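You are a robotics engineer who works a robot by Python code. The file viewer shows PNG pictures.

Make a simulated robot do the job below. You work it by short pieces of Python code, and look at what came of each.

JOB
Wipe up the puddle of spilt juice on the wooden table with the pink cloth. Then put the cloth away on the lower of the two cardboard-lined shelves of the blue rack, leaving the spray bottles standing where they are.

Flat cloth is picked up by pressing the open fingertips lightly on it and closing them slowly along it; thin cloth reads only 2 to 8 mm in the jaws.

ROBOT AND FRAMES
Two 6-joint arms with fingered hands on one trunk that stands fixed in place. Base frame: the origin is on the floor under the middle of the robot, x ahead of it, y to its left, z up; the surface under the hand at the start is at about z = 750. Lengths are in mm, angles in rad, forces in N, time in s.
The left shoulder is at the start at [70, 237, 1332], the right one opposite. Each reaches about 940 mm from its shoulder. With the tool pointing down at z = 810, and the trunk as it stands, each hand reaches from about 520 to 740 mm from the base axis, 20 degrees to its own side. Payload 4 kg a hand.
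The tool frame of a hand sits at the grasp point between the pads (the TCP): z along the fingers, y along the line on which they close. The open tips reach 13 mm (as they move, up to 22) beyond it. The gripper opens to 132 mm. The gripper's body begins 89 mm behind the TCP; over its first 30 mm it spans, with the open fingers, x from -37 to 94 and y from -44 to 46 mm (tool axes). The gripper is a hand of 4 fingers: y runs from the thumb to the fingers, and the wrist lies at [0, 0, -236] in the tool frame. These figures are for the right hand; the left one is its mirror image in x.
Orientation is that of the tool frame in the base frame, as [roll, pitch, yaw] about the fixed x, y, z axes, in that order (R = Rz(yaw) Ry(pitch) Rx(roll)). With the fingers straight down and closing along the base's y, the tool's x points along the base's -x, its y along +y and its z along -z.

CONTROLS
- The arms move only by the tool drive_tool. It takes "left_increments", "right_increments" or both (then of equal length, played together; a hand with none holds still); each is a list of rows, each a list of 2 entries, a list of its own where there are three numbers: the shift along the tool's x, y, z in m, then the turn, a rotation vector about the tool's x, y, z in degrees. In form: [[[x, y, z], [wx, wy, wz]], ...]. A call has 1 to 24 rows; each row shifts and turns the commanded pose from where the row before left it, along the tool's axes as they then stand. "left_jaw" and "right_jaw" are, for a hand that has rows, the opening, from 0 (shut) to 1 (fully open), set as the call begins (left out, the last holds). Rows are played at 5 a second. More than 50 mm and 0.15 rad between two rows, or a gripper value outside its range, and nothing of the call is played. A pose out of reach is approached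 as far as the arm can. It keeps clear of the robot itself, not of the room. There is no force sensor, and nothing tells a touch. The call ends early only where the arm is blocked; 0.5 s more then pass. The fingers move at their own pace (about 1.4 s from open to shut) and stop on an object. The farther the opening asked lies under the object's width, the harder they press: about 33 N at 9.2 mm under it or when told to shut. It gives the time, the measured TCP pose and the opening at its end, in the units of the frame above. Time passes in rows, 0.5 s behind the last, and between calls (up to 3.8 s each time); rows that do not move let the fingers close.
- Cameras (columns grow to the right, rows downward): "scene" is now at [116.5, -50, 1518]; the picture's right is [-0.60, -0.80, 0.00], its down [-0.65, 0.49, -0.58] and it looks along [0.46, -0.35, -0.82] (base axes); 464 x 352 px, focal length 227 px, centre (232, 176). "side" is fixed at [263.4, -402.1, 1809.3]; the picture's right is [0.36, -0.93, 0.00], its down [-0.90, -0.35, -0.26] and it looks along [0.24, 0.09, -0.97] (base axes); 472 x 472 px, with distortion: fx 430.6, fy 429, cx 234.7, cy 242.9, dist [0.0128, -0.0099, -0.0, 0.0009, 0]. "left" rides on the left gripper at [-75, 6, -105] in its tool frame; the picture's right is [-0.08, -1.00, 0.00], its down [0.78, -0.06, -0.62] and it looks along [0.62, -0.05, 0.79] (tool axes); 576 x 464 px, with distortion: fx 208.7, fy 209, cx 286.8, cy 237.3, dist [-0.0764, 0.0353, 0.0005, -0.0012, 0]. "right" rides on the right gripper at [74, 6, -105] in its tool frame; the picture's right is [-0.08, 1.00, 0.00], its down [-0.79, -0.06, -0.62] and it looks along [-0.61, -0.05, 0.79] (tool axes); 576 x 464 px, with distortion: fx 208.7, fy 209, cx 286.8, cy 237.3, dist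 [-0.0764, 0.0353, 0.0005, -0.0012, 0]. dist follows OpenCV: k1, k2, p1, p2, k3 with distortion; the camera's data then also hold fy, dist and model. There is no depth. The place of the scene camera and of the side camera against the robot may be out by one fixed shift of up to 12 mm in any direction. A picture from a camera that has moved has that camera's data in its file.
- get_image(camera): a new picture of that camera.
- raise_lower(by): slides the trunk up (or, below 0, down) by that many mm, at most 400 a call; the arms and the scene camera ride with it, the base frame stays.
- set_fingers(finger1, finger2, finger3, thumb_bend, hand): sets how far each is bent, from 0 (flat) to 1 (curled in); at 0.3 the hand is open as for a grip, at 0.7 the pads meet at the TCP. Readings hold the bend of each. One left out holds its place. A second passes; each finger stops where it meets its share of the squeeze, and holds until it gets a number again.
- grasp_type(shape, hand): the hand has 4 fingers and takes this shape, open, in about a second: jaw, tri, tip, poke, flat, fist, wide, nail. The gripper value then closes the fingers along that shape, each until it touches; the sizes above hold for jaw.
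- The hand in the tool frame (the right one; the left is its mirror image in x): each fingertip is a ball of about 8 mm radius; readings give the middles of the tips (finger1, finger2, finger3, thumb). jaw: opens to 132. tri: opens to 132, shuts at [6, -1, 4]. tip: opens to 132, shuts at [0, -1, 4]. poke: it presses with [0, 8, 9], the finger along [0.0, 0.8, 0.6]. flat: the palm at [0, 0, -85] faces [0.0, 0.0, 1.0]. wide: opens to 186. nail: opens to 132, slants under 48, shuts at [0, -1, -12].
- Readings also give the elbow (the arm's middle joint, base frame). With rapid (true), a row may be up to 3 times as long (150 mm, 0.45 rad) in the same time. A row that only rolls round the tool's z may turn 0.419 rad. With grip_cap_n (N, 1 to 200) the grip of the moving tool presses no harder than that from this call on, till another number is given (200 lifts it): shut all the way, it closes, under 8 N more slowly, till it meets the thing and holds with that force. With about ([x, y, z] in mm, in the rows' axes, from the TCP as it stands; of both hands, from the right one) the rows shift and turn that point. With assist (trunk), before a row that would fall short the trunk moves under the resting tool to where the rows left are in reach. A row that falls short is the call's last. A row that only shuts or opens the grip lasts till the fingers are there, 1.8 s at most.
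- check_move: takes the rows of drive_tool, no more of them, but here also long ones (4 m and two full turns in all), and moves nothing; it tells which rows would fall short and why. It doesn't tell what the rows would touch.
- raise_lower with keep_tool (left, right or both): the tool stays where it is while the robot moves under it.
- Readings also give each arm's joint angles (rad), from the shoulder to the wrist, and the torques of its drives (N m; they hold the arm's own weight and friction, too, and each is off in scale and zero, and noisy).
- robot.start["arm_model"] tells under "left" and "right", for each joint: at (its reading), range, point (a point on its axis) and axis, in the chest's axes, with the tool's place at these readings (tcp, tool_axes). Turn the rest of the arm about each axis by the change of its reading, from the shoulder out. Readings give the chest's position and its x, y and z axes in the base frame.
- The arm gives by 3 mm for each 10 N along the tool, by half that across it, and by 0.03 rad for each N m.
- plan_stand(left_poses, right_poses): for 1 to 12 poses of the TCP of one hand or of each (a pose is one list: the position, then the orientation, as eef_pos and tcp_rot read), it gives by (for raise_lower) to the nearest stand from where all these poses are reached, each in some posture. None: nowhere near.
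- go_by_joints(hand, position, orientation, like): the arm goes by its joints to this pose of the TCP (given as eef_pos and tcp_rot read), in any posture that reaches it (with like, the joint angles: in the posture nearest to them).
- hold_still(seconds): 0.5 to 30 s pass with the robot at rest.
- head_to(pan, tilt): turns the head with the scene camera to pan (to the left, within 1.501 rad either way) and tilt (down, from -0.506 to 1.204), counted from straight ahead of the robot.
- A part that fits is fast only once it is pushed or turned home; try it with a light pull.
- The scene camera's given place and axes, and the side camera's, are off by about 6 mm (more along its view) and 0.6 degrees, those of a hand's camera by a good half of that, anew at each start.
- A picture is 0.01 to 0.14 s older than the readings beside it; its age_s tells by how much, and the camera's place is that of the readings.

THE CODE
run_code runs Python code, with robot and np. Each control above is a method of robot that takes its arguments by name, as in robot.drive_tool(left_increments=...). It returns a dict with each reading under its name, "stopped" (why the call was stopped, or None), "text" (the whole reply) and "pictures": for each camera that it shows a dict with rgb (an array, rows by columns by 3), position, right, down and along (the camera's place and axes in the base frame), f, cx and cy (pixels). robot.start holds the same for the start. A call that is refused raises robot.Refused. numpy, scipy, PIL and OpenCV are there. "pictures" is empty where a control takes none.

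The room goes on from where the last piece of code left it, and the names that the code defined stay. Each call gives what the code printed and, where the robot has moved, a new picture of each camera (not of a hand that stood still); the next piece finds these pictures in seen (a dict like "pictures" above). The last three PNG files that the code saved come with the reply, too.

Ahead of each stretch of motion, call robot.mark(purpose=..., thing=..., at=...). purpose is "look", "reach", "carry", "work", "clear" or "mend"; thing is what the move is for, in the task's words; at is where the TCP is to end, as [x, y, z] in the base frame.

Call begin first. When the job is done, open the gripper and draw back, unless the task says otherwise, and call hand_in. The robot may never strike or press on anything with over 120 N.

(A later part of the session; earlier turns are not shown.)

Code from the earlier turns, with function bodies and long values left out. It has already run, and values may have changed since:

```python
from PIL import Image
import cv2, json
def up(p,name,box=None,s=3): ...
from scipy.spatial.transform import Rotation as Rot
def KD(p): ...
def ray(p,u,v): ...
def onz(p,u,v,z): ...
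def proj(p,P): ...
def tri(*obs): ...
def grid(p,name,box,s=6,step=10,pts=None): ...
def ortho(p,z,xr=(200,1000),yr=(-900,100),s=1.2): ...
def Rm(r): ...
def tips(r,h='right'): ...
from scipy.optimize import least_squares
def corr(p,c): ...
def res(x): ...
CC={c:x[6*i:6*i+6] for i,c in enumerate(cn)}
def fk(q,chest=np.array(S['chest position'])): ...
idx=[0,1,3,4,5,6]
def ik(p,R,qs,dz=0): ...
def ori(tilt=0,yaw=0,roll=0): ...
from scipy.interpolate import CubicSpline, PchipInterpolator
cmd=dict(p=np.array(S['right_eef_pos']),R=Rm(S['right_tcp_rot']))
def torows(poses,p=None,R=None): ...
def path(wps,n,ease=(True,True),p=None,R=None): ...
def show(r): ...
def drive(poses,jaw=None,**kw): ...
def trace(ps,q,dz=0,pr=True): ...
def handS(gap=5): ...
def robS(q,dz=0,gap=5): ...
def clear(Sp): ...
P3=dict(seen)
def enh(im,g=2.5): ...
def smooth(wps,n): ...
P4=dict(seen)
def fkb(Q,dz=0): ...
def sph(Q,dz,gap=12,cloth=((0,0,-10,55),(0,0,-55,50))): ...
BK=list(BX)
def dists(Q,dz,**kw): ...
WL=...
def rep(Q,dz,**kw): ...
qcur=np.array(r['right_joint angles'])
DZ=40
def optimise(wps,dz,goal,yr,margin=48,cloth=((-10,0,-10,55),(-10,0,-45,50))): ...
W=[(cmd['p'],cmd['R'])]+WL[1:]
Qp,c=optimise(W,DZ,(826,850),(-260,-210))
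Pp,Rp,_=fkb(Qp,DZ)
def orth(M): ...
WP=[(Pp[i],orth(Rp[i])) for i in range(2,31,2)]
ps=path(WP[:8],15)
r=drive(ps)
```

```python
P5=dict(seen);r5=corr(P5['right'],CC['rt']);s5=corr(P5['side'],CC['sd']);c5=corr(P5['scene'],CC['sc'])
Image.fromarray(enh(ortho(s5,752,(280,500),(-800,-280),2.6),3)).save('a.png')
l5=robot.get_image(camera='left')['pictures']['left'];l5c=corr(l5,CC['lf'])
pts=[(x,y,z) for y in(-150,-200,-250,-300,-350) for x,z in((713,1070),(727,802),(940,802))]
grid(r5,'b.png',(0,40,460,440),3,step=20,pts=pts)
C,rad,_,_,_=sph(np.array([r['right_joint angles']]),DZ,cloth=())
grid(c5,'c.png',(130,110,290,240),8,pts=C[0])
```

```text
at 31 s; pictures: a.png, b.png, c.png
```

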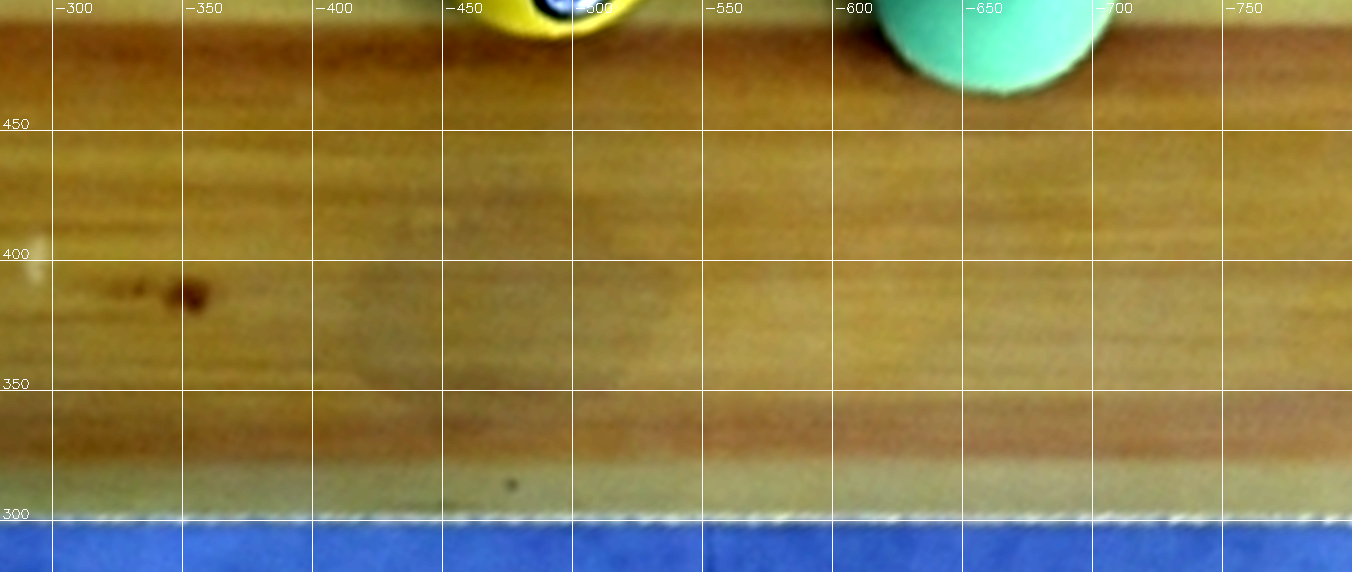

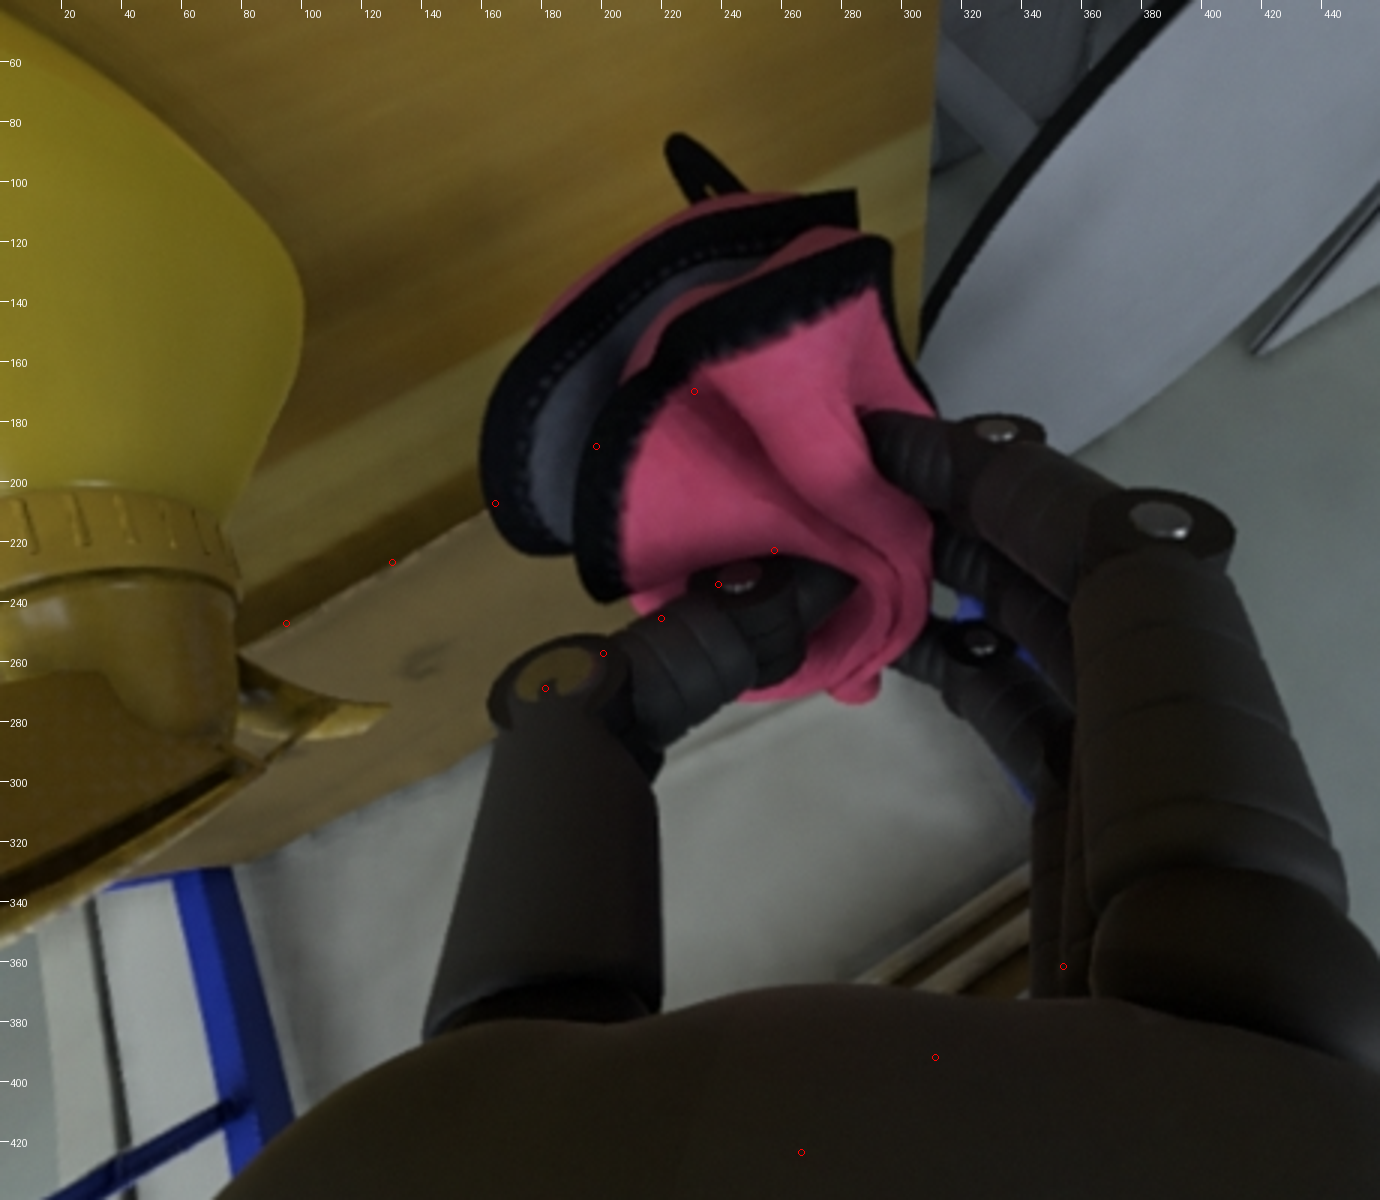

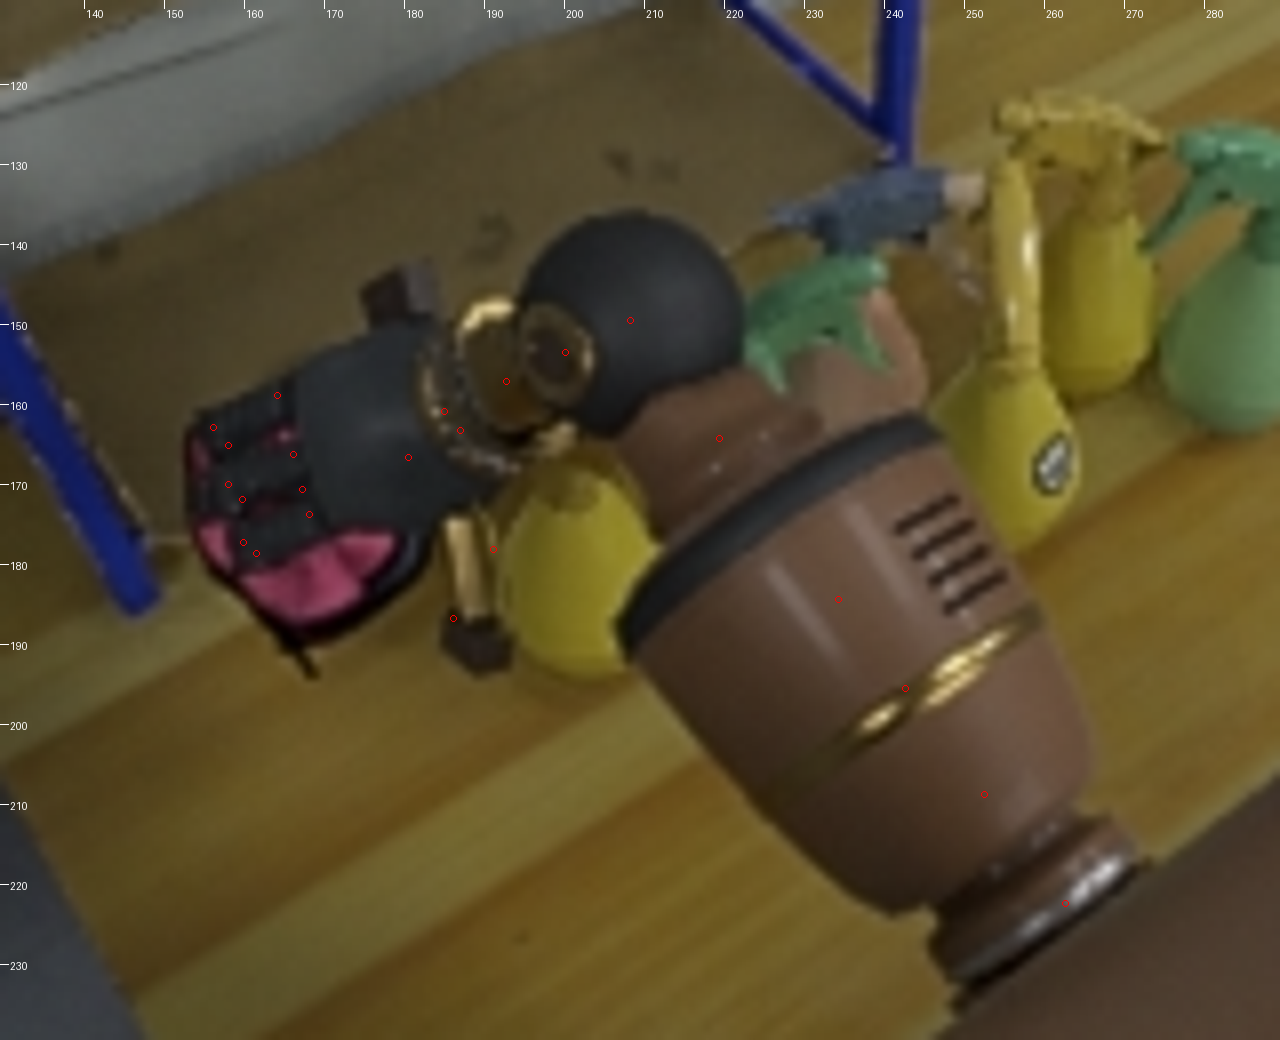

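```python
grid(s5,'a.png',(135,125,255,285),8,pts=C[0])
Image.fromarray(l5['rgb']).resize((1152,928),Image.BICUBIC).save('b.png')
def patch(p):
    xs=np.arange(372,398,1.);o=[]
    for ys in (np.arange(-525,-505,1.),np.arange(-566,-546,1.),np.arange(-607,-587,1.)):
        X,Y=np.meshgrid(xs,ys);uv=proj(p,np.c_[X.ravel(),Y.ravel(),np.full(X.size,752)]).astype(np.float32)
        o.append(cv2.remap(np.asarray(p['rgb']).astype(np.float32),uv[:,0:1],uv[:,1:2],cv2.INTER_LINEAR).mean((0,1)))
    return (o[0]/o[1]).round(3),(o[1]/o[2]).round(3)
s6=corr(robot.get_image(camera='side')['pictures']['side'],CC['sd'])
for n,p in (('18s',corr(P3['side'],CC['sd'])),('23s',corr(P4['side'],CC['sd'])),('29s',s5),('now',s6)):print(n,patch(p))
```

```text
18s (array([0.947, 0.938, 0.973], dtype=float32), array([0.997, 0.986, 0.922], dtype=float32))
23s (array([0.957, 0.952, 0.995], dtype=float32), array([0.991, 0.982, 0.919], dtype=float32))
29s (array([0.945, 0.95 , 1.004], dtype=float32), array([0.98 , 0.973, 0.915], dtype=float32))
now (array([0.95 , 0.952, 1.002], dtype=float32), array([0.981, 0.973, 0.92 ], dtype=float32))
at 31 s; pictures: a.png, b.png
```

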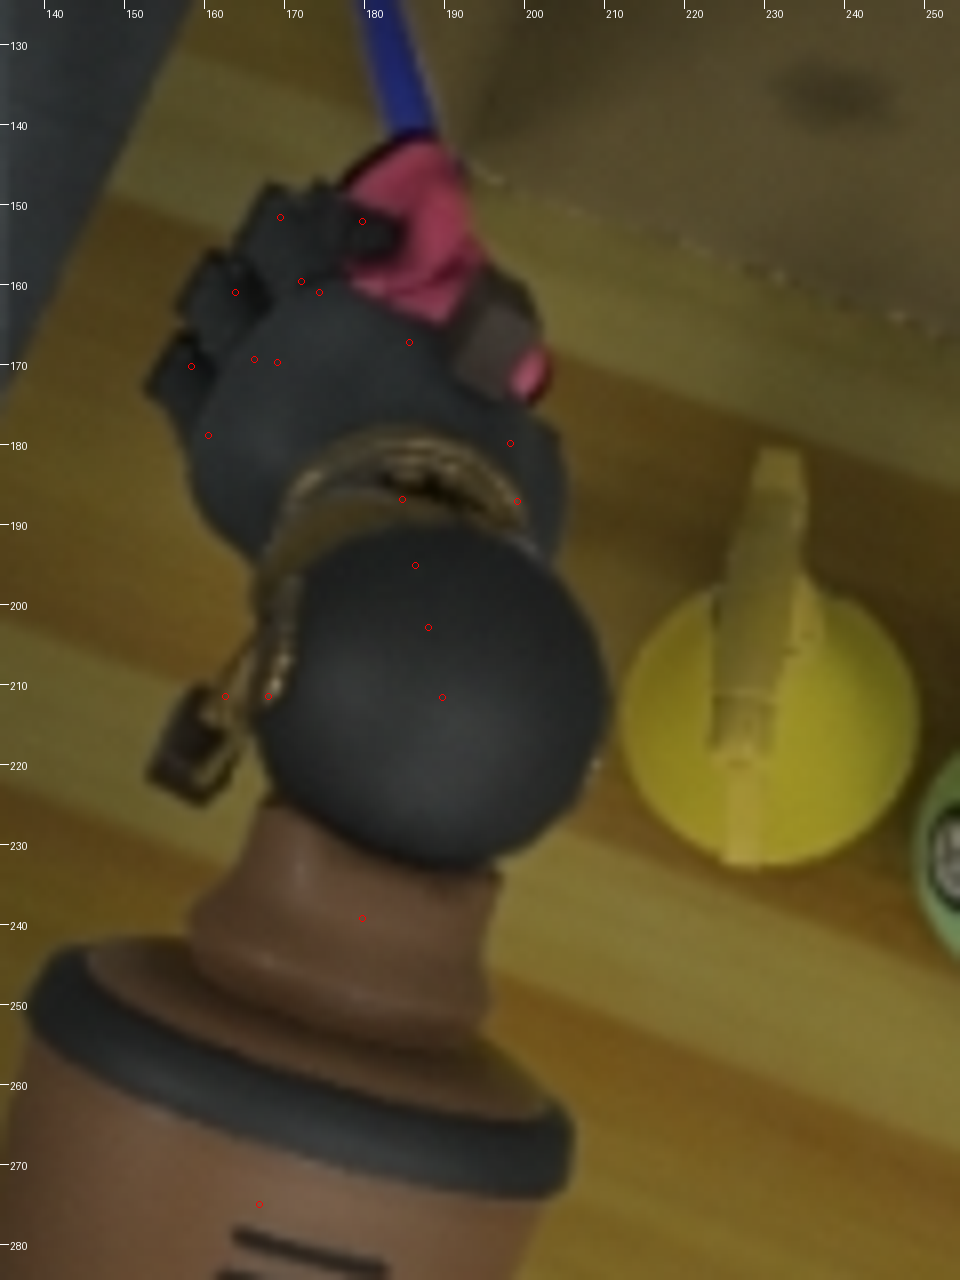

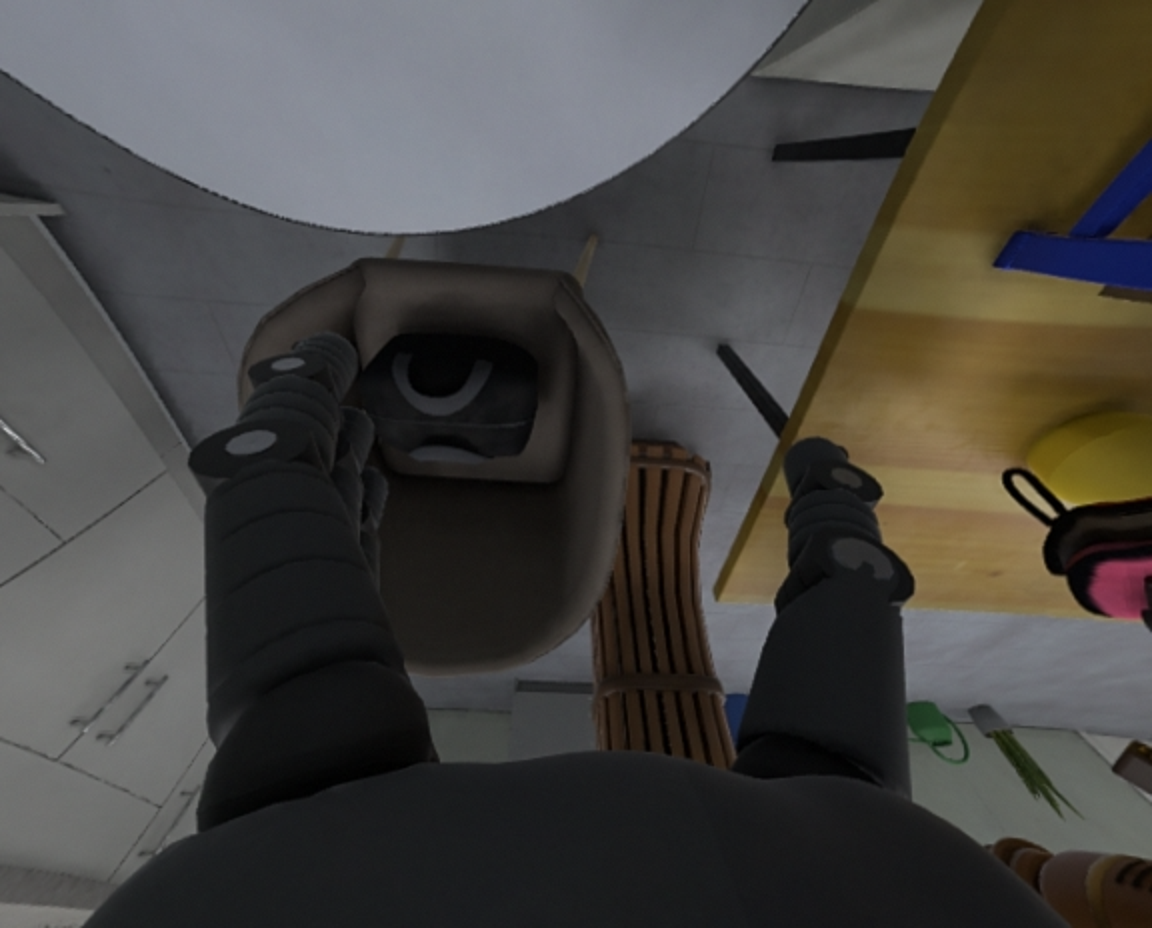

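```python
Pn=np.array(r['right_eef_pos']);Rn=Rm(r['right_tcp_rot'])
ex=[]
for nm,a,b in (('box',(196,168),(179,146)),('cam',(159,218),(189,190))):
    X,e=tri((s5,*a),(c5,*b));t=(Rn.T@(X-Pn));print(nm,X,e,t.round());ex.append(t)
print('loop end',tri((r5,225,86),(l5c,505,236)),tri((r5,225,86),(c5,168.5,193.5)))
_h=handS
def handS(gap=5): return np.vstack([_h(gap),[*ex[0],18],[*ex[1],17]])
rep(Qp[16::2],DZ,cloth=((-10,0,-10,55),(-10,0,-45,50)))
```

```text
box [ 571.  -211.1 1057.5] [3.0, 3.0] [ -46.    4. -125.]
cam [ 469.2 -168.3  987.3] [0.5, 0.5] [  85.    9. -118.]
loop end (array([ 601. , -129.1,  830.9]), [1.8, 1.8]) (array([ 590.5, -131. ,  842.5]), [0.3, 0.3])
[ 607. -149.  945.] tilt 45 yaw 35 x [-0.8  0.3 -0.5] [ 0.1   0.03  1.83 -2.66  1.26  1.74] bot 47.0 17 postL 98.0 clothbot 52 flap 84
[ 641. -155.  952.] tilt 49 yaw 30 x [-0.8  0.3 -0.6] [ 0.15  0.03  1.76 -2.68  1.17  1.74] bot 45.0 17 postL 72.0 clothbot 46 flap 55
[ 676. -166.  952.] tilt 51 yaw 26 x [-0.7  0.3 -0.6] [ 0.21  0.03  1.66 -2.7   1.07  1.74] bot 44.0 17 postL 58.0 clothbot 43 flap 31
[ 712. -179.  943.] tilt 52 yaw 23 x [-0.7  0.4 -0.6] [ 0.28  0.04  1.53 -2.71  0.97  1.74] bot 45.0 3 upper 45.0 clothbot 49 flap 21
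[ 749. -191.  926.] tilt 52 yaw 20 x [-0.7  0.4 -0.6] [ 0.37  0.04  1.34 -2.72  0.87  1.74] bot 42.0 3 upper 28.0 clothbot 66 flap 25
[ 783. -200.  903.] tilt 51 yaw 18 x [-0.7  0.4 -0.6] [ 0.48  0.04  1.12 -2.72  0.77  1.75] bot 44.0 3 upper 42.0 clothbot 92 lower 6
[ 809. -206.  879.] tilt 49 yaw 16 x [-0.7  0.5 -0.6] [ 0.6   0.04  0.88 -2.72  0.67  1.75] bot 39.0 21 upper 41.0 clothbot 118 lower -18
[ 825. -210.  856.] tilt 47 yaw 15 x [-0.7  0.5 -0.6] [ 0.72  0.03  0.61 -2.72  0.56  1.76] bot 36.0 21 lower 34.0 clothbot 137 lower -40
at 31 s; pictures: none, as the robot has not moved
```

```python
qcur=np.array(r['right_joint angles'])
W=[(cmd['p'],cmd['R']),(Pp[20],orth(Rp[20])),(Pp[24],orth(Rp[24])),(Pp[27],orth(Rp[27])),(Pp[30],orth(Rp[30]))]
Q2,c=optimise(W,DZ,(822,838),(-260,-208),cloth=((-10,0,-10,55),(-10,0,-40,45)));print(c);rep(Q2[::3],DZ,cloth=((-10,0,-10,55),(-10,0,-40,45)))
print('open');rep(Q2[-1:],DZ,gap=66,cloth=())
P2_,R2_,_=fkb(Q2,DZ)
WP2=[(P2_[i],orth(R2_[i])) for i in range(3,31,3)]
ps=path(WP2,17)
print(robot.check_move(right_increments=torows(ps))['text'])
```

```text
423.4785965282851
[ 608. -151.  945.] tilt 45 yaw 35 x [-0.8  0.3 -0.5] [ 0.1   0.04  1.83 -2.66  1.25  1.74] bot 46.0 16 postL 98.0 clothbot 50 flap 83
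[ 622. -150.  953.] tilt 48 yaw 32 x [-0.8  0.4 -0.5] [ 0.11  0.03  1.82 -2.68  1.2   1.81] bot 49.0 17 postL 86.0 clothbot 51 postL 70
[ 636. -150.  959.] tilt 51 yaw 29 x [-0.7  0.4 -0.5] [ 0.12  0.02  1.8  -2.69  1.14  1.89] bot 51.0 17 postL 75.0 clothbot 53 postL 58
[ 648. -153.  964.] tilt 53 yaw 27 x [-0.7  0.5 -0.5] [ 0.13  0.01  1.78 -2.7   1.07  1.96] bot 52.0 17 postL 69.0 clothbot 54 postL 48
[ 662. -157.  965.] tilt 55 yaw 24 x [-0.6  0.6 -0.5] [ 0.13  0.01  1.75 -2.71  1.    2.02] bot 51.0 17 upper 61.0 clothbot 52 postL 40
[ 678. -164.  962.] tilt 56 yaw 22 x [-0.6  0.7 -0.5] [ 0.16  0.01  1.7  -2.72  0.95  2.09] bot 46.0 17 upper 51.0 clothbot 50 postL 32
[ 701. -173.  954.] tilt 56 yaw 21 x [-0.6  0.7 -0.4] [ 0.22  0.02  1.6  -2.72  0.91  2.14] bot 43.0 17 postL 47.0 clothbot 50 postL 26
[ 732. -183.  938.] tilt 54 yaw 20 x [-0.6  0.7 -0.4] [ 0.31  0.03  1.45 -2.72  0.88  2.17] bot 41.0 3 upper 40.0 clothbot 58 flap 21
[ 769. -194.  911.] tilt 52 yaw 19 x [-0.6  0.7 -0.4] [ 0.44  0.04  1.21 -2.72  0.81  2.14] bot 42.0 3 upper 43.0 clothbot 82 lower 23
[ 803. -202.  877.] tilt 48 yaw 17 x [-0.6  0.7 -0.4] [ 0.59  0.03  0.9  -2.72  0.7   2.04] bot 40.0 21 upper 42.0 clothbot 114 lower -10
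[ 821. -208.  845.] tilt 45 yaw 16 x [-0.6  0.6 -0.4] [ 0.76  0.03  0.54 -2.72  0.57  1.92] bot 36.0 21 lower 22.0 clothbot 137 lower -41
open
[ 821. -208.  845.] tilt 45 yaw 16 x [-0.6  0.6 -0.4] [ 0.76  0.03  0.54 -2.72  0.57  1.92] bot 36.0 21 lower 7.0 
every row is in reach
right fingertips at the last pose, as now bent (base frame): [[812.0, -187.0, 839.0], [832.0, -195.0, 852.0], [841.0, -218.0, 858.0], [819.0, -215.0, 842.0]]
at 31 s; pictures: scene, side
```

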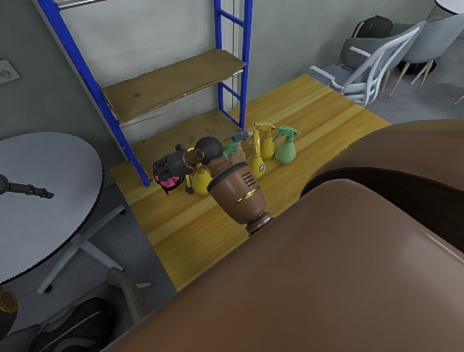

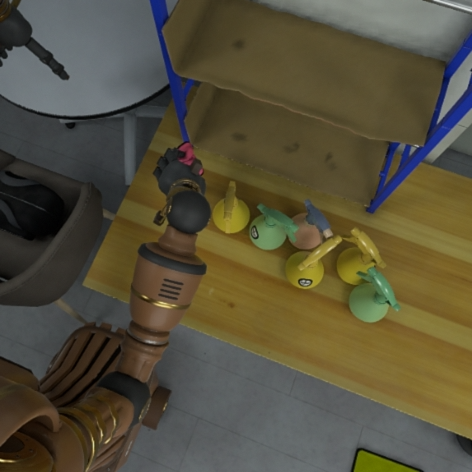

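```python
Q3=Q2.copy();Q3[:,6]=PchipInterpolator([0,15,22,30],[Q2[0,6],1.93,1.95,1.6])(np.arange(31))
Q3[:,1]+=PchipInterpolator([0,20,30],[0,0,.012])(np.arange(31))
rep(Q3[12::2],DZ,cloth=((-10,0,-10,55),(-10,0,-40,45)));print('open');rep(Q3[-1:],DZ,gap=66,cloth=())
P3_,R3_,_=fkb(Q3,DZ);WP3=[(P3_[i],orth(R3_[i])) for i in range(3,31,3)]
ps=path(WP3,17)
ck=robot.check_move(right_increments=torows(ps))['text'];print(ck)
db,dx,_,_,nc=dists(Q3,DZ,cloth=())
if 'every row' in ck and db.min()>28 and dx[:,:,BK.index('upper')].min()>28:
    robot.mark(purpose='carry',thing='pink cloth',at=P3_[-1].round().tolist())
    r=drive(ps)
```

```text
[ 662. -157.  965.] tilt 55 yaw 24 x [-0.7  0.5 -0.6] [ 0.13  0.01  1.75 -2.71  1.    1.91] bot 51.0 17 postL 63.0 clothbot 52 postL 40
[ 672. -161.  963.] tilt 56 yaw 23 x [-0.6  0.5 -0.6] [ 0.15  0.01  1.72 -2.72  0.96  1.93] bot 47.0 17 upper 57.0 clothbot 50 postL 35
[ 685. -167.  960.] tilt 56 yaw 22 x [-0.6  0.5 -0.6] [ 0.18  0.02  1.67 -2.72  0.93  1.93] bot 45.0 17 upper 52.0 clothbot 49 postL 30
[ 701. -173.  954.] tilt 56 yaw 21 x [-0.6  0.6 -0.6] [ 0.22  0.02  1.6  -2.72  0.91  1.94] bot 45.0 17 postL 50.0 clothbot 50 postL 26
[ 721. -179.  944.] tilt 55 yaw 21 x [-0.6  0.6 -0.5] [ 0.28  0.03  1.51 -2.72  0.89  1.95] bot 43.0 3 upper 43.0 clothbot 54 flap 22
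[ 744. -187.  930.] tilt 53 yaw 20 x [-0.6  0.6 -0.5] [ 0.35  0.04  1.38 -2.72  0.86  1.95] bot 41.0 3 upper 35.0 clothbot 64 flap 22
[ 769. -196.  911.] tilt 52 yaw 19 x [-0.6  0.6 -0.5] [ 0.44  0.04  1.21 -2.72  0.81  1.92] bot 41.0 3 upper 39.0 clothbot 81 lower 23
[ 793. -204.  888.] tilt 49 yaw 18 x [-0.7  0.5 -0.5] [ 0.54  0.04  1.01 -2.72  0.74  1.84] bot 43.0 3 upper 44.0 clothbot 102 lower 1
[ 812. -212.  865.] tilt 47 yaw 16 x [-0.7  0.5 -0.6] [ 0.64  0.04  0.78 -2.72  0.66  1.73] bot 36.0 21 upper 42.0 clothbot 121 lower -21
[ 822. -219.  845.] tilt 45 yaw 15 x [-0.7  0.4 -0.6] [ 0.76  0.04  0.54 -2.72  0.57  1.6 ] bot 35.0 21 lower 22.0 clothbot 134 lower -41
open
[ 822. -219.  845.] tilt 45 yaw 15 x [-0.7  0.4 -0.6] [ 0.76  0.04  0.54 -2.72  0.57  1.6 ] bot 35.0 21 lower 14.0 
every row is in reach
right fingertips at the last pose, as now bent (base frame): [[809.0, -203.0, 834.0], [829.0, -203.0, 849.0], [842.0, -221.0, 861.0], [821.0, -227.0, 843.0]]
t 34.6 stop None pos [821.6, -220.6, 846.8] err [-0.1 -2.1  1.5] [ 0.001 -0.001 -0.003] gap 10.3
  tips [[22.9, 7.2, 2.9], [-0.4, 16.9, 6.4], [-23.3, 5.1, 2.7], [0.2, -8.2, -0.2]] bend [0.71, 0.65, 0.72, 0.68]
  q [0.75, 0.04, 0.0, 0.567, -2.726, 0.588, 1.611] tau [22.66, 0.79, -0.51, 6.37, 0.09, -0.56, 0.03] chest [1.0, 0.3, 1371.2]
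at 35 s; pictures: scene, right, side
```

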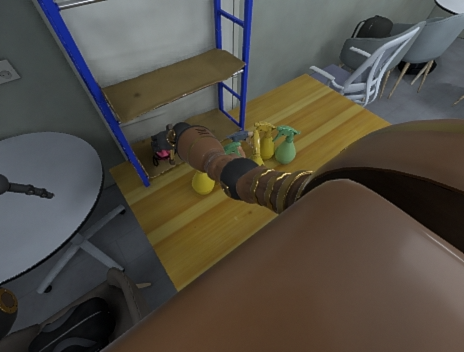

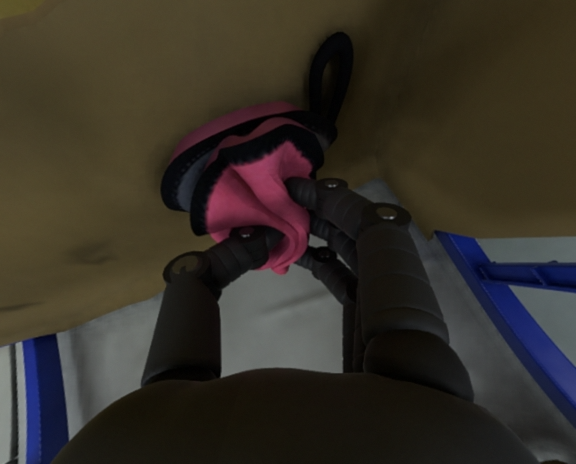

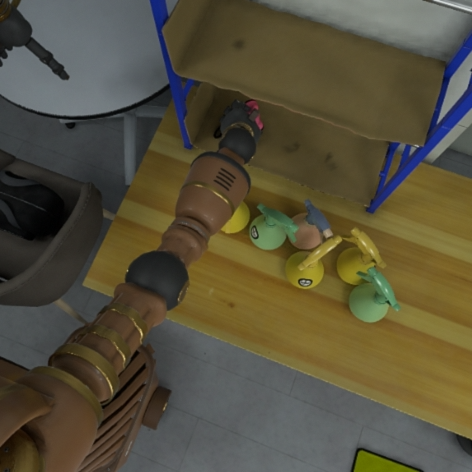

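```python
r6=corr(seen['right'],CC['rt'])
E=[onz(r6,u,v,803).round() for u,v in((250,103),(175,155),(340,33),(162,195))];print(E)
if min(e[0] for e in E)>735:
    robot.mark(purpose='clear',thing='pink cloth',at=cmd['p'].round().tolist())
    r=drive([(cmd['p'],cmd['R'])]*3,jaw=0.55)
```

```text
[array([ 777., -201.,  803.]), array([ 779., -245.,  803.]), array([ 771., -156.,  803.]), array([ 799., -272.,  803.])]
t 36.0 stop None pos [821.4, -220.4, 846.4] err [-0.3 -1.9  1.1] [-0.001  0.001 -0.   ] gap 72.2
  tips [[22.7, 44.8, 5.3], [0.3, 43.8, 5.2], [-23.0, 44.1, 5.2], [0.3, -46.1, 2.6]] bend [0.48, 0.48, 0.48, 0.48]
  q [0.75, 0.038, 0.0, 0.569, -2.731, 0.59, 1.613] tau [23.02, 1.46, 0.0, 6.65, 0.27, -0.61, 0.0] chest [1.2, 0.4, 1371.2]
at 36 s; pictures: scene, right, side
```

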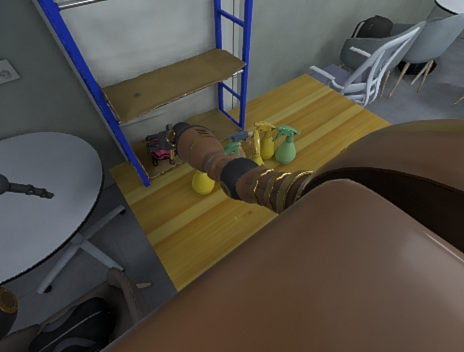

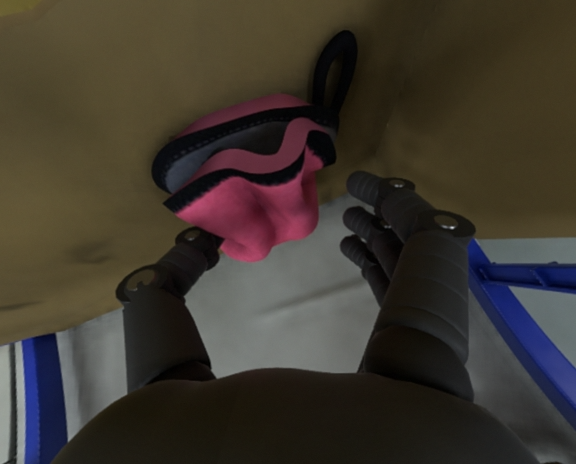

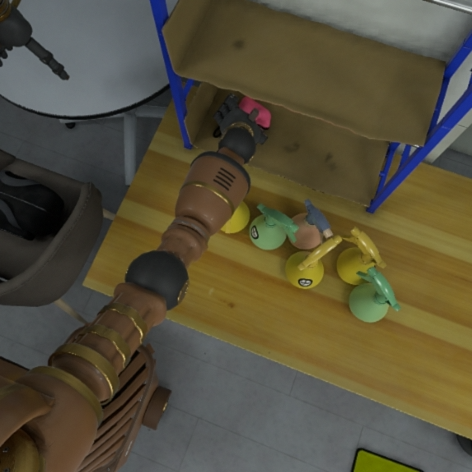

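```python
grid(seen['right'],'a.png',(100,20,420,320),4,step=20)
grid(corr(seen['side'],CC['sd']),'b.png',(195,80,295,170),11,pts=tips(r))
print(tips(r).round(),Rm(r['right_tcp_rot']).round(2))
qn=np.array([r['right_joint angles']]);rep(qn,DZ,gap=132,cloth=());rep(qn,DZ,gap=110,cloth=())
```

```text
[[ 816. -170.  846.]
 [ 831. -179.  859.]
 [ 848. -188.  873.]
 [ 816. -262.  827.]] [[-0.71  0.15  0.68]
 [ 0.37  0.91  0.18]
 [-0.59  0.39 -0.71]]
[ 822. -218.  849.] tilt 45 yaw 15 x [-0.7  0.4 -0.6] [ 0.75  0.04  0.57 -2.73  0.59  1.61] bot 37.0 21 lower 5.0 
[ 822. -218.  849.] tilt 45 yaw 15 x [-0.7  0.4 -0.6] [ 0.75  0.04  0.57 -2.73  0.59  1.61] bot 37.0 21 lower 10.0
at 36 s; pictures: a.png, b.png
```

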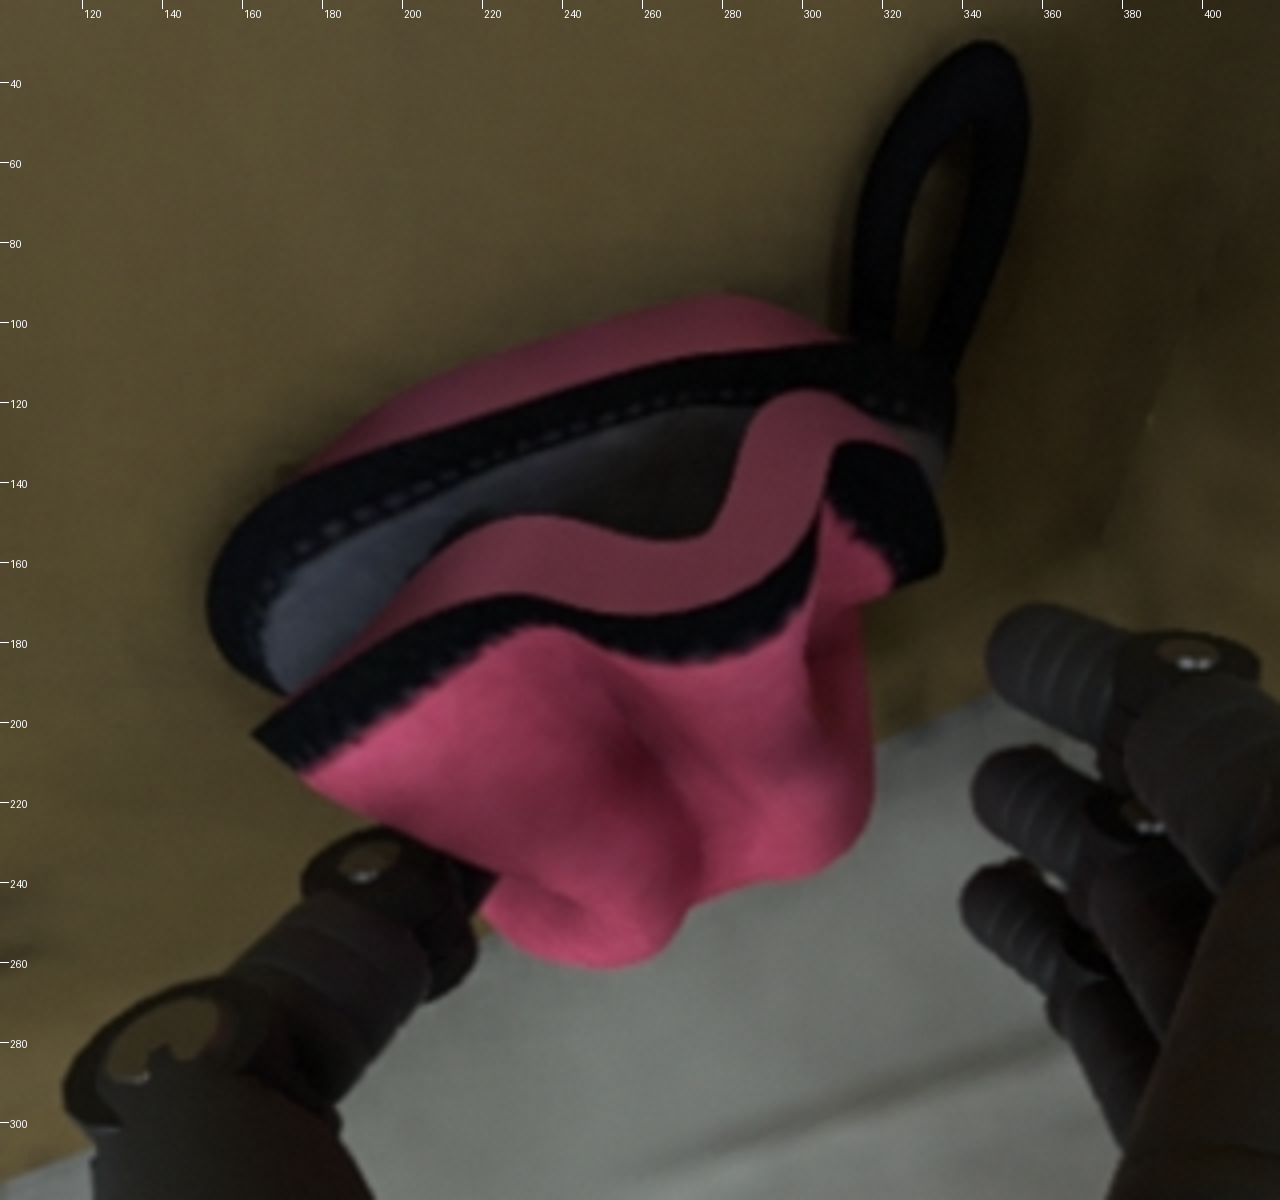

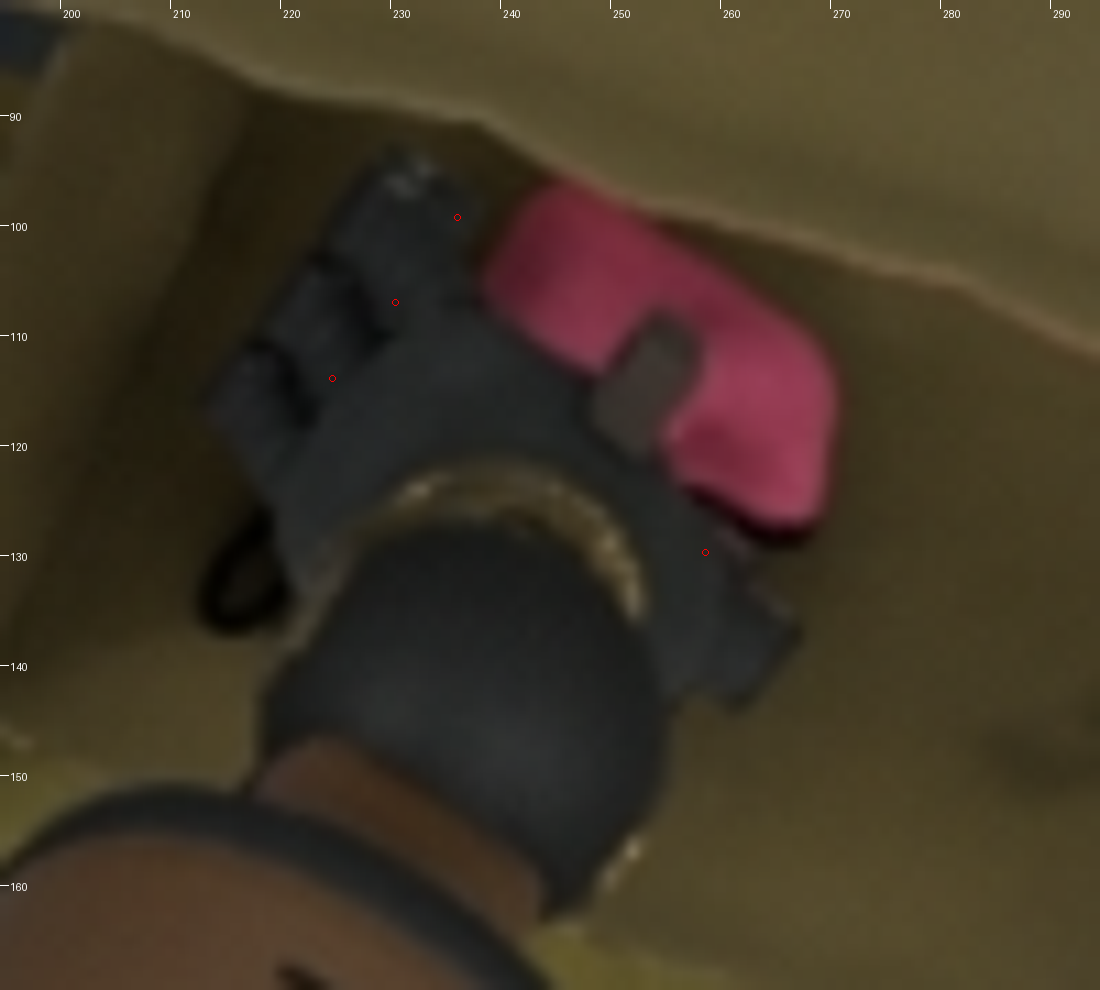

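```python
tp=cmd['p']+[-3,-12,10]
q_,e,_=ik(tp,cmd['R'],qn[0],DZ);rep(np.array([q_]),DZ,gap=125,cloth=())
robot.mark(purpose='clear',thing='pink cloth',at=tp.round().tolist())
r=drive(path([(tp,cmd['R'])],4),jaw=0.95)
```

```text
[ 820. -232.  855.] tilt 45 yaw 15 x [-0.7  0.4 -0.6] [ 0.73  0.06  0.63 -2.72  0.63  1.61] bot 38.0 21 lower 13.0 
t 37.3 stop None pos [818.5, -230.9, 855.7] err [-0.2 -0.4  0.4] [-0.001  0.002 -0.002] gap 126.2
  tips [[22.8, 71.0, 5.4], [0.5, 71.2, 5.8], [-23.2, 71.6, 4.9], [0.4, -73.6, 3.9]] bend [0.32, 0.32, 0.32, 0.32]
  q [0.721, 0.058, 0.0, 0.648, -2.728, 0.642, 1.623] tau [23.42, 2.27, -0.42, 6.46, 0.49, -0.77, -0.01] chest [1.0, 0.4, 1371.2]
at 37 s; pictures: scene, right, side
```

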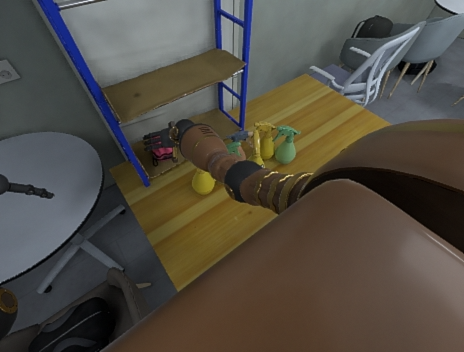

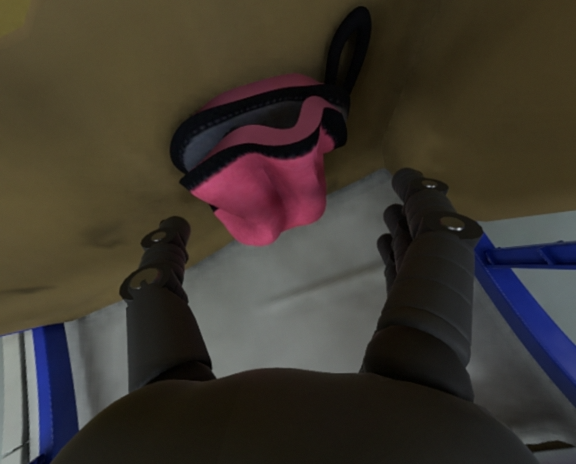

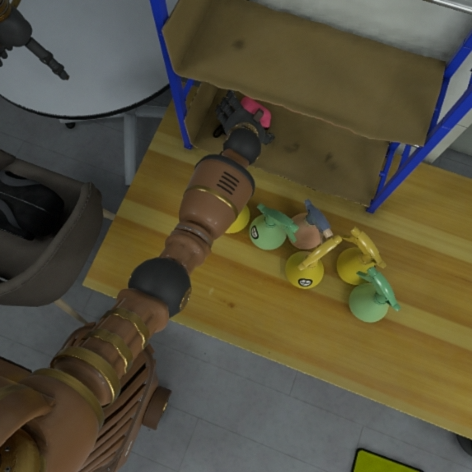

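```python
qcur=np.array(r['right_joint angles'])
def handS(gap=5):
    y=gap/2+8
    h=[(0,0,-236,40),(0,0,-200,40),(0,0,-165,40),(0,0,-125,47),(74,6,-105,25),(55,6,-140,18),(*ex[0],18),(*ex[1],17)]
    for x in(-23,0,23):h+=[(x,y,6,9),(x,y,-18,12),(x,y-8,-42,13),(x,40,-85,14)]
    h+=[(0,-y,6,9),(0,-y,-18,12),(0,-y+8,-42,13),(0,-40,-85,15)]
    return np.array(h,float)
def optout(wps,dz,goal,margin=48):
    q=qcur.copy();Ks=[]
    for p,o in wps:
        q,e,_=ik(np.array(p,float),o,q,dz);Ks.append(q)
    Ks=np.array(Ks);Ks[0]=qcur;n=len(Ks);s=np.linspace(0,1,n);u=np.linspace(0,1,31)
    def traj(v):
        K=Ks.copy();K[1:,idx]=v.reshape(n-1,6);return CubicSpline(s,K,bc_type='natural')(u)
    def f(v):
        Q=traj(v);db,dx,P,R,nc=dists(Q,dz,gap=126,cloth=());dx[:5,:,BK.index('lower')]+=25
        pen=np.r_[np.maximum(margin-db,0).ravel(),np.maximum(margin-dx.min(2),0).ravel()]
        return np.r_[pen**2/25,(P[-1]-goal)*[1,.3,.5],
           np.maximum(-2.73-Q[:,4],0)*600,np.maximum(.5-Q[:,3],0)*600,np.maximum(Q[:,3]-2.3,0)*600,np.maximum(Q[:,5]-1.9,0)*600,np.maximum(.35-Q[:,5],0)*300,
           np.diff(P,axis=0).ravel()*.12,np.diff(P,2,axis=0).ravel()*.6,np.diff(Q,axis=0).ravel()*40,np.diff(Q,2,axis=0).ravel()*150]
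    so=least_squares(f,Ks[1:,idx].ravel(),max_nfev=80,x_scale=.1);return traj(so.x),so.cost
W=[(cmd['p'],cmd['R']),(P3_[24]+[0,-15,0],orth(R3_[24])),(P3_[18]+[0,-15,15],orth(R3_[18])),((630,-190,1010),ori(58,22,35)),((560,-200,1030),ori(55,25,35))]
Q4,c=optout(W,DZ,np.array([560,-200,1030.]));print(c);rep(Q4[::2],DZ,gap=126,cloth=())
P4_,R4_,_=fkb(Q4,DZ);off=cmd['p']-P4_[0];print(off)
WP4=[(P4_[i]+off*max(0,1-i/12),orth(R4_[i])) for i in range(3,31,3)]
ps=path(WP4,15);print(robot.check_move(right_increments=torows(ps))['text'])
```

```text
855.5954491681954
[ 820. -231.  858.] tilt 45 yaw 15 x [-0.7  0.4 -0.6] [ 0.72  0.06  0.65 -2.73  0.64  1.62] bot 39.0 25 lower 16.0 
[ 812. -233.  872.] tilt 47 yaw 14 x [-0.7  0.5 -0.6] [ 0.63  0.07  0.82 -2.73  0.67  1.81] bot 37.0 25 lower 22.0 
[ 799. -233.  888.] tilt 50 yaw 14 x [-0.6  0.6 -0.5] [ 0.55  0.07  0.98 -2.72  0.71  1.96] bot 41.0 25 lower 32.0 
[ 781. -230.  905.] tilt 51 yaw 15 x [-0.6  0.7 -0.5] [ 0.47  0.08  1.15 -2.72  0.76  2.05] bot 38.0 3 upper 44.0 
[ 758. -226.  923.] tilt 52 yaw 16 x [-0.6  0.6 -0.5] [ 0.39  0.09  1.31 -2.73  0.84  2.06] bot 35.0 3 upper 34.0 
[ 731. -220.  939.] tilt 51 yaw 18 x [-0.6  0.5 -0.5] [ 0.32  0.1   1.46 -2.73  0.93  1.97] bot 35.0 3 upper 35.0 
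[ 702. -214.  955.] tilt 50 yaw 19 x [-0.7  0.4 -0.6] [ 0.26  0.1   1.6  -2.73  1.03  1.82] bot 39.0 4 upper 37.0 
[ 676. -209.  971.] tilt 49 yaw 21 x [-0.7  0.2 -0.7] [ 0.22  0.11  1.72 -2.73  1.13  1.68] bot 42.0 4 upper 48.0 
[ 656. -205.  989.] tilt 48 yaw 22 x [-0.7  0.1 -0.7] [ 0.19  0.12  1.82 -2.72  1.2   1.57] bot 51.0 4 upper 60.0 
[ 642. -202. 1007.] tilt 48 yaw 23 x [-0.7  0.  -0.7] [ 0.18  0.13  1.89 -2.71  1.26  1.53] bot 61.0 21 upper 65.0 
[ 632. -200. 1023.] tilt 49 yaw 24 x [-0.7 -0.  -0.7] [ 0.17  0.15  1.95 -2.69  1.3   1.52] bot 70.0 20 upper 72.0 
[ 622. -199. 1035.] tilt 49 yaw 25 x [-0.7 -0.  -0.7] [ 0.16  0.16  2.   -2.67  1.33  1.53] bot 75.0 20 upper 78.0 
[ 610. -199. 1040.] tilt 48 yaw 25 x [-0.7 -0.  -0.7] [ 0.14  0.17  2.04 -2.66  1.36  1.53] bot 75.0 20 upper 84.0 
[ 595. -199. 1039.] tilt 47 yaw 26 x [-0.7 -0.1 -0.7] [ 0.12  0.18  2.08 -2.65  1.39  1.53] bot 68.0 20 upper 97.0 
[ 578. -199. 1035.] tilt 46 yaw 27 x [-0.7 -0.1 -0.7] [ 0.08  0.2   2.12 -2.65  1.41  1.52] bot 60.0 20 upper 112.0 
[ 560. -200. 1030.] tilt 45 yaw 27 x [-0.7 -0.1 -0.7] [ 0.05  0.21  2.16 -2.64  1.44  1.51] bot 52.0 20 upper 129.0 
[-1.32383275  0.37582816 -2.8807555 ]
every row is in reach
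right fingertips at the last pose, as now bent (base frame): [[525.0, -135.0, 1023.0], [542.0, -132.0, 1038.0], [558.0, -129.0, 1055.0], [587.0, -267.0, 1017.0]]
at 37 s; pictures: scene, side
```

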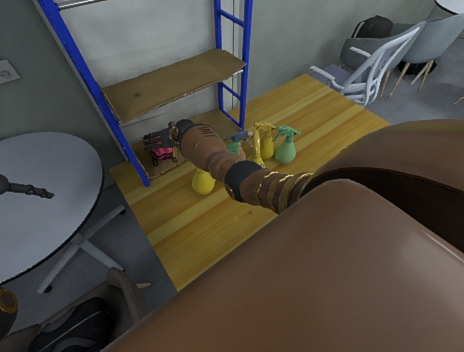

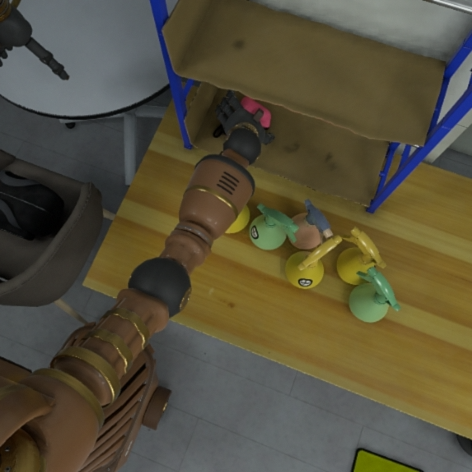

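```python
Q5=Q4.copy();Q5[:,6]=PchipInterpolator([0,4,9,15,30],[Q4[0,6],1.66,1.76,1.68,1.6])(np.arange(31))
rep(Q5[::2],DZ,gap=126,cloth=())
P5_,R5_,_=fkb(Q5,DZ)
WP5=[(P5_[i]+off*max(0,1-i/16),orth(R5_[i])) for i in (3,6,9,12,15,18)]+[(np.array([575,-200,1045.]),orth(R5_[27]))]
ps=path(WP5,15);ck=robot.check_move(right_increments=torows(ps))['text'];print(ck)
Qc=np.array([t[0] for t in trace(ps,qcur,DZ,pr=False)]);db,dx,_,_,_=dists(Qc,DZ,gap=126,cloth=())
print(db.min(1).round(),dx[:,:,BK.index('upper')].min(1).round(),dx[:,:,BK.index('postL')].min(1).round())
if 'every row' in ck and db.min()>28 and dx[:,:,BK.index('upper')].min()>22:
    robot.mark(purpose='clear',thing='pink cloth',at=[575,-200,1045])
    r=drive(ps,jaw=1.0)
```

```text
[ 820. -231.  858.] tilt 45 yaw 15 x [-0.7  0.4 -0.6] [ 0.72  0.06  0.65 -2.73  0.64  1.62] bot 39.0 25 lower 16.0 
[ 812. -233.  872.] tilt 47 yaw 14 x [-0.7  0.4 -0.6] [ 0.63  0.07  0.82 -2.73  0.67  1.64] bot 33.0 5 lower 29.0 
[ 799. -233.  888.] tilt 50 yaw 14 x [-0.7  0.4 -0.7] [ 0.55  0.07  0.98 -2.72  0.71  1.66] bot 26.0 4 flap 37.0 
[ 781. -230.  905.] tilt 51 yaw 15 x [-0.6  0.4 -0.7] [ 0.47  0.08  1.15 -2.72  0.76  1.7 ] bot 19.0 4 upper 38.0 
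[ 758. -226.  923.] tilt 52 yaw 16 x [-0.6  0.4 -0.7] [ 0.39  0.09  1.31 -2.73  0.84  1.75] bot 22.0 4 upper 27.0 
[ 731. -220.  939.] tilt 51 yaw 18 x [-0.7  0.4 -0.7] [ 0.32  0.1   1.46 -2.73  0.93  1.76] bot 26.0 4 upper 33.0 
[ 702. -214.  955.] tilt 50 yaw 19 x [-0.7  0.3 -0.7] [ 0.26  0.1   1.6  -2.73  1.03  1.73] bot 32.0 4 upper 41.0 
[ 676. -209.  971.] tilt 49 yaw 21 x [-0.7  0.2 -0.7] [ 0.22  0.11  1.72 -2.73  1.13  1.69] bot 43.0 4 upper 47.0 
[ 656. -205.  989.] tilt 48 yaw 22 x [-0.7  0.2 -0.7] [ 0.19  0.12  1.82 -2.72  1.2   1.67] bot 45.0 21 upper 53.0 
[ 642. -202. 1007.] tilt 48 yaw 23 x [-0.7  0.1 -0.7] [ 0.18  0.13  1.89 -2.71  1.26  1.66] bot 52.0 21 upper 56.0 
[ 632. -200. 1023.] tilt 49 yaw 24 x [-0.7  0.1 -0.7] [ 0.17  0.15  1.95 -2.69  1.3   1.64] bot 62.0 20 upper 64.0 
[ 622. -199. 1035.] tilt 49 yaw 25 x [-0.7  0.1 -0.7] [ 0.16  0.16  2.   -2.67  1.33  1.63] bot 68.0 20 upper 75.0 
[ 610. -199. 1040.] tilt 48 yaw 25 x [-0.7  0.  -0.7] [ 0.14  0.17  2.04 -2.66  1.36  1.62] bot 69.0 20 upper 89.0 
[ 595. -199. 1039.] tilt 47 yaw 26 x [-0.7  0.  -0.7] [ 0.12  0.18  2.08 -2.65  1.39  1.61] bot 63.0 20 upper 102.0 
[ 578. -199. 1035.] tilt 46 yaw 27 x [-0.7 -0.  -0.7] [ 0.08  0.2   2.12 -2.65  1.41  1.6 ] bot 55.0 20 upper 117.0 
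[ 560. -200. 1030.] tilt 45 yaw 27 x [-0.7 -0.  -0.7] [ 0.05  0.21  2.16 -2.64  1.44  1.6 ] bot 48.0 20 upper 135.0 
every row is in reach
right fingertips at the last pose, as now bent (base frame): [[546.0, -132.0, 1043.0], [563.0, -132.0, 1059.0], [579.0, -132.0, 1075.0], [595.0, -268.0, 1027.0]]
[37. 32. 26. 18. 21. 24. 29. 36. 43. 49. 55. 58. 61. 62. 63.] [ 34.  39.  43.  39.  28.  31.  43.  43.  48.  52.  63.  84. 104. 112.
 116.] [ 61.  59.  54.  50.  44.  39.  41.  45.  53.  65.  82. 103. 123. 137.
 142.]
at 37 s; pictures: scene, side
```

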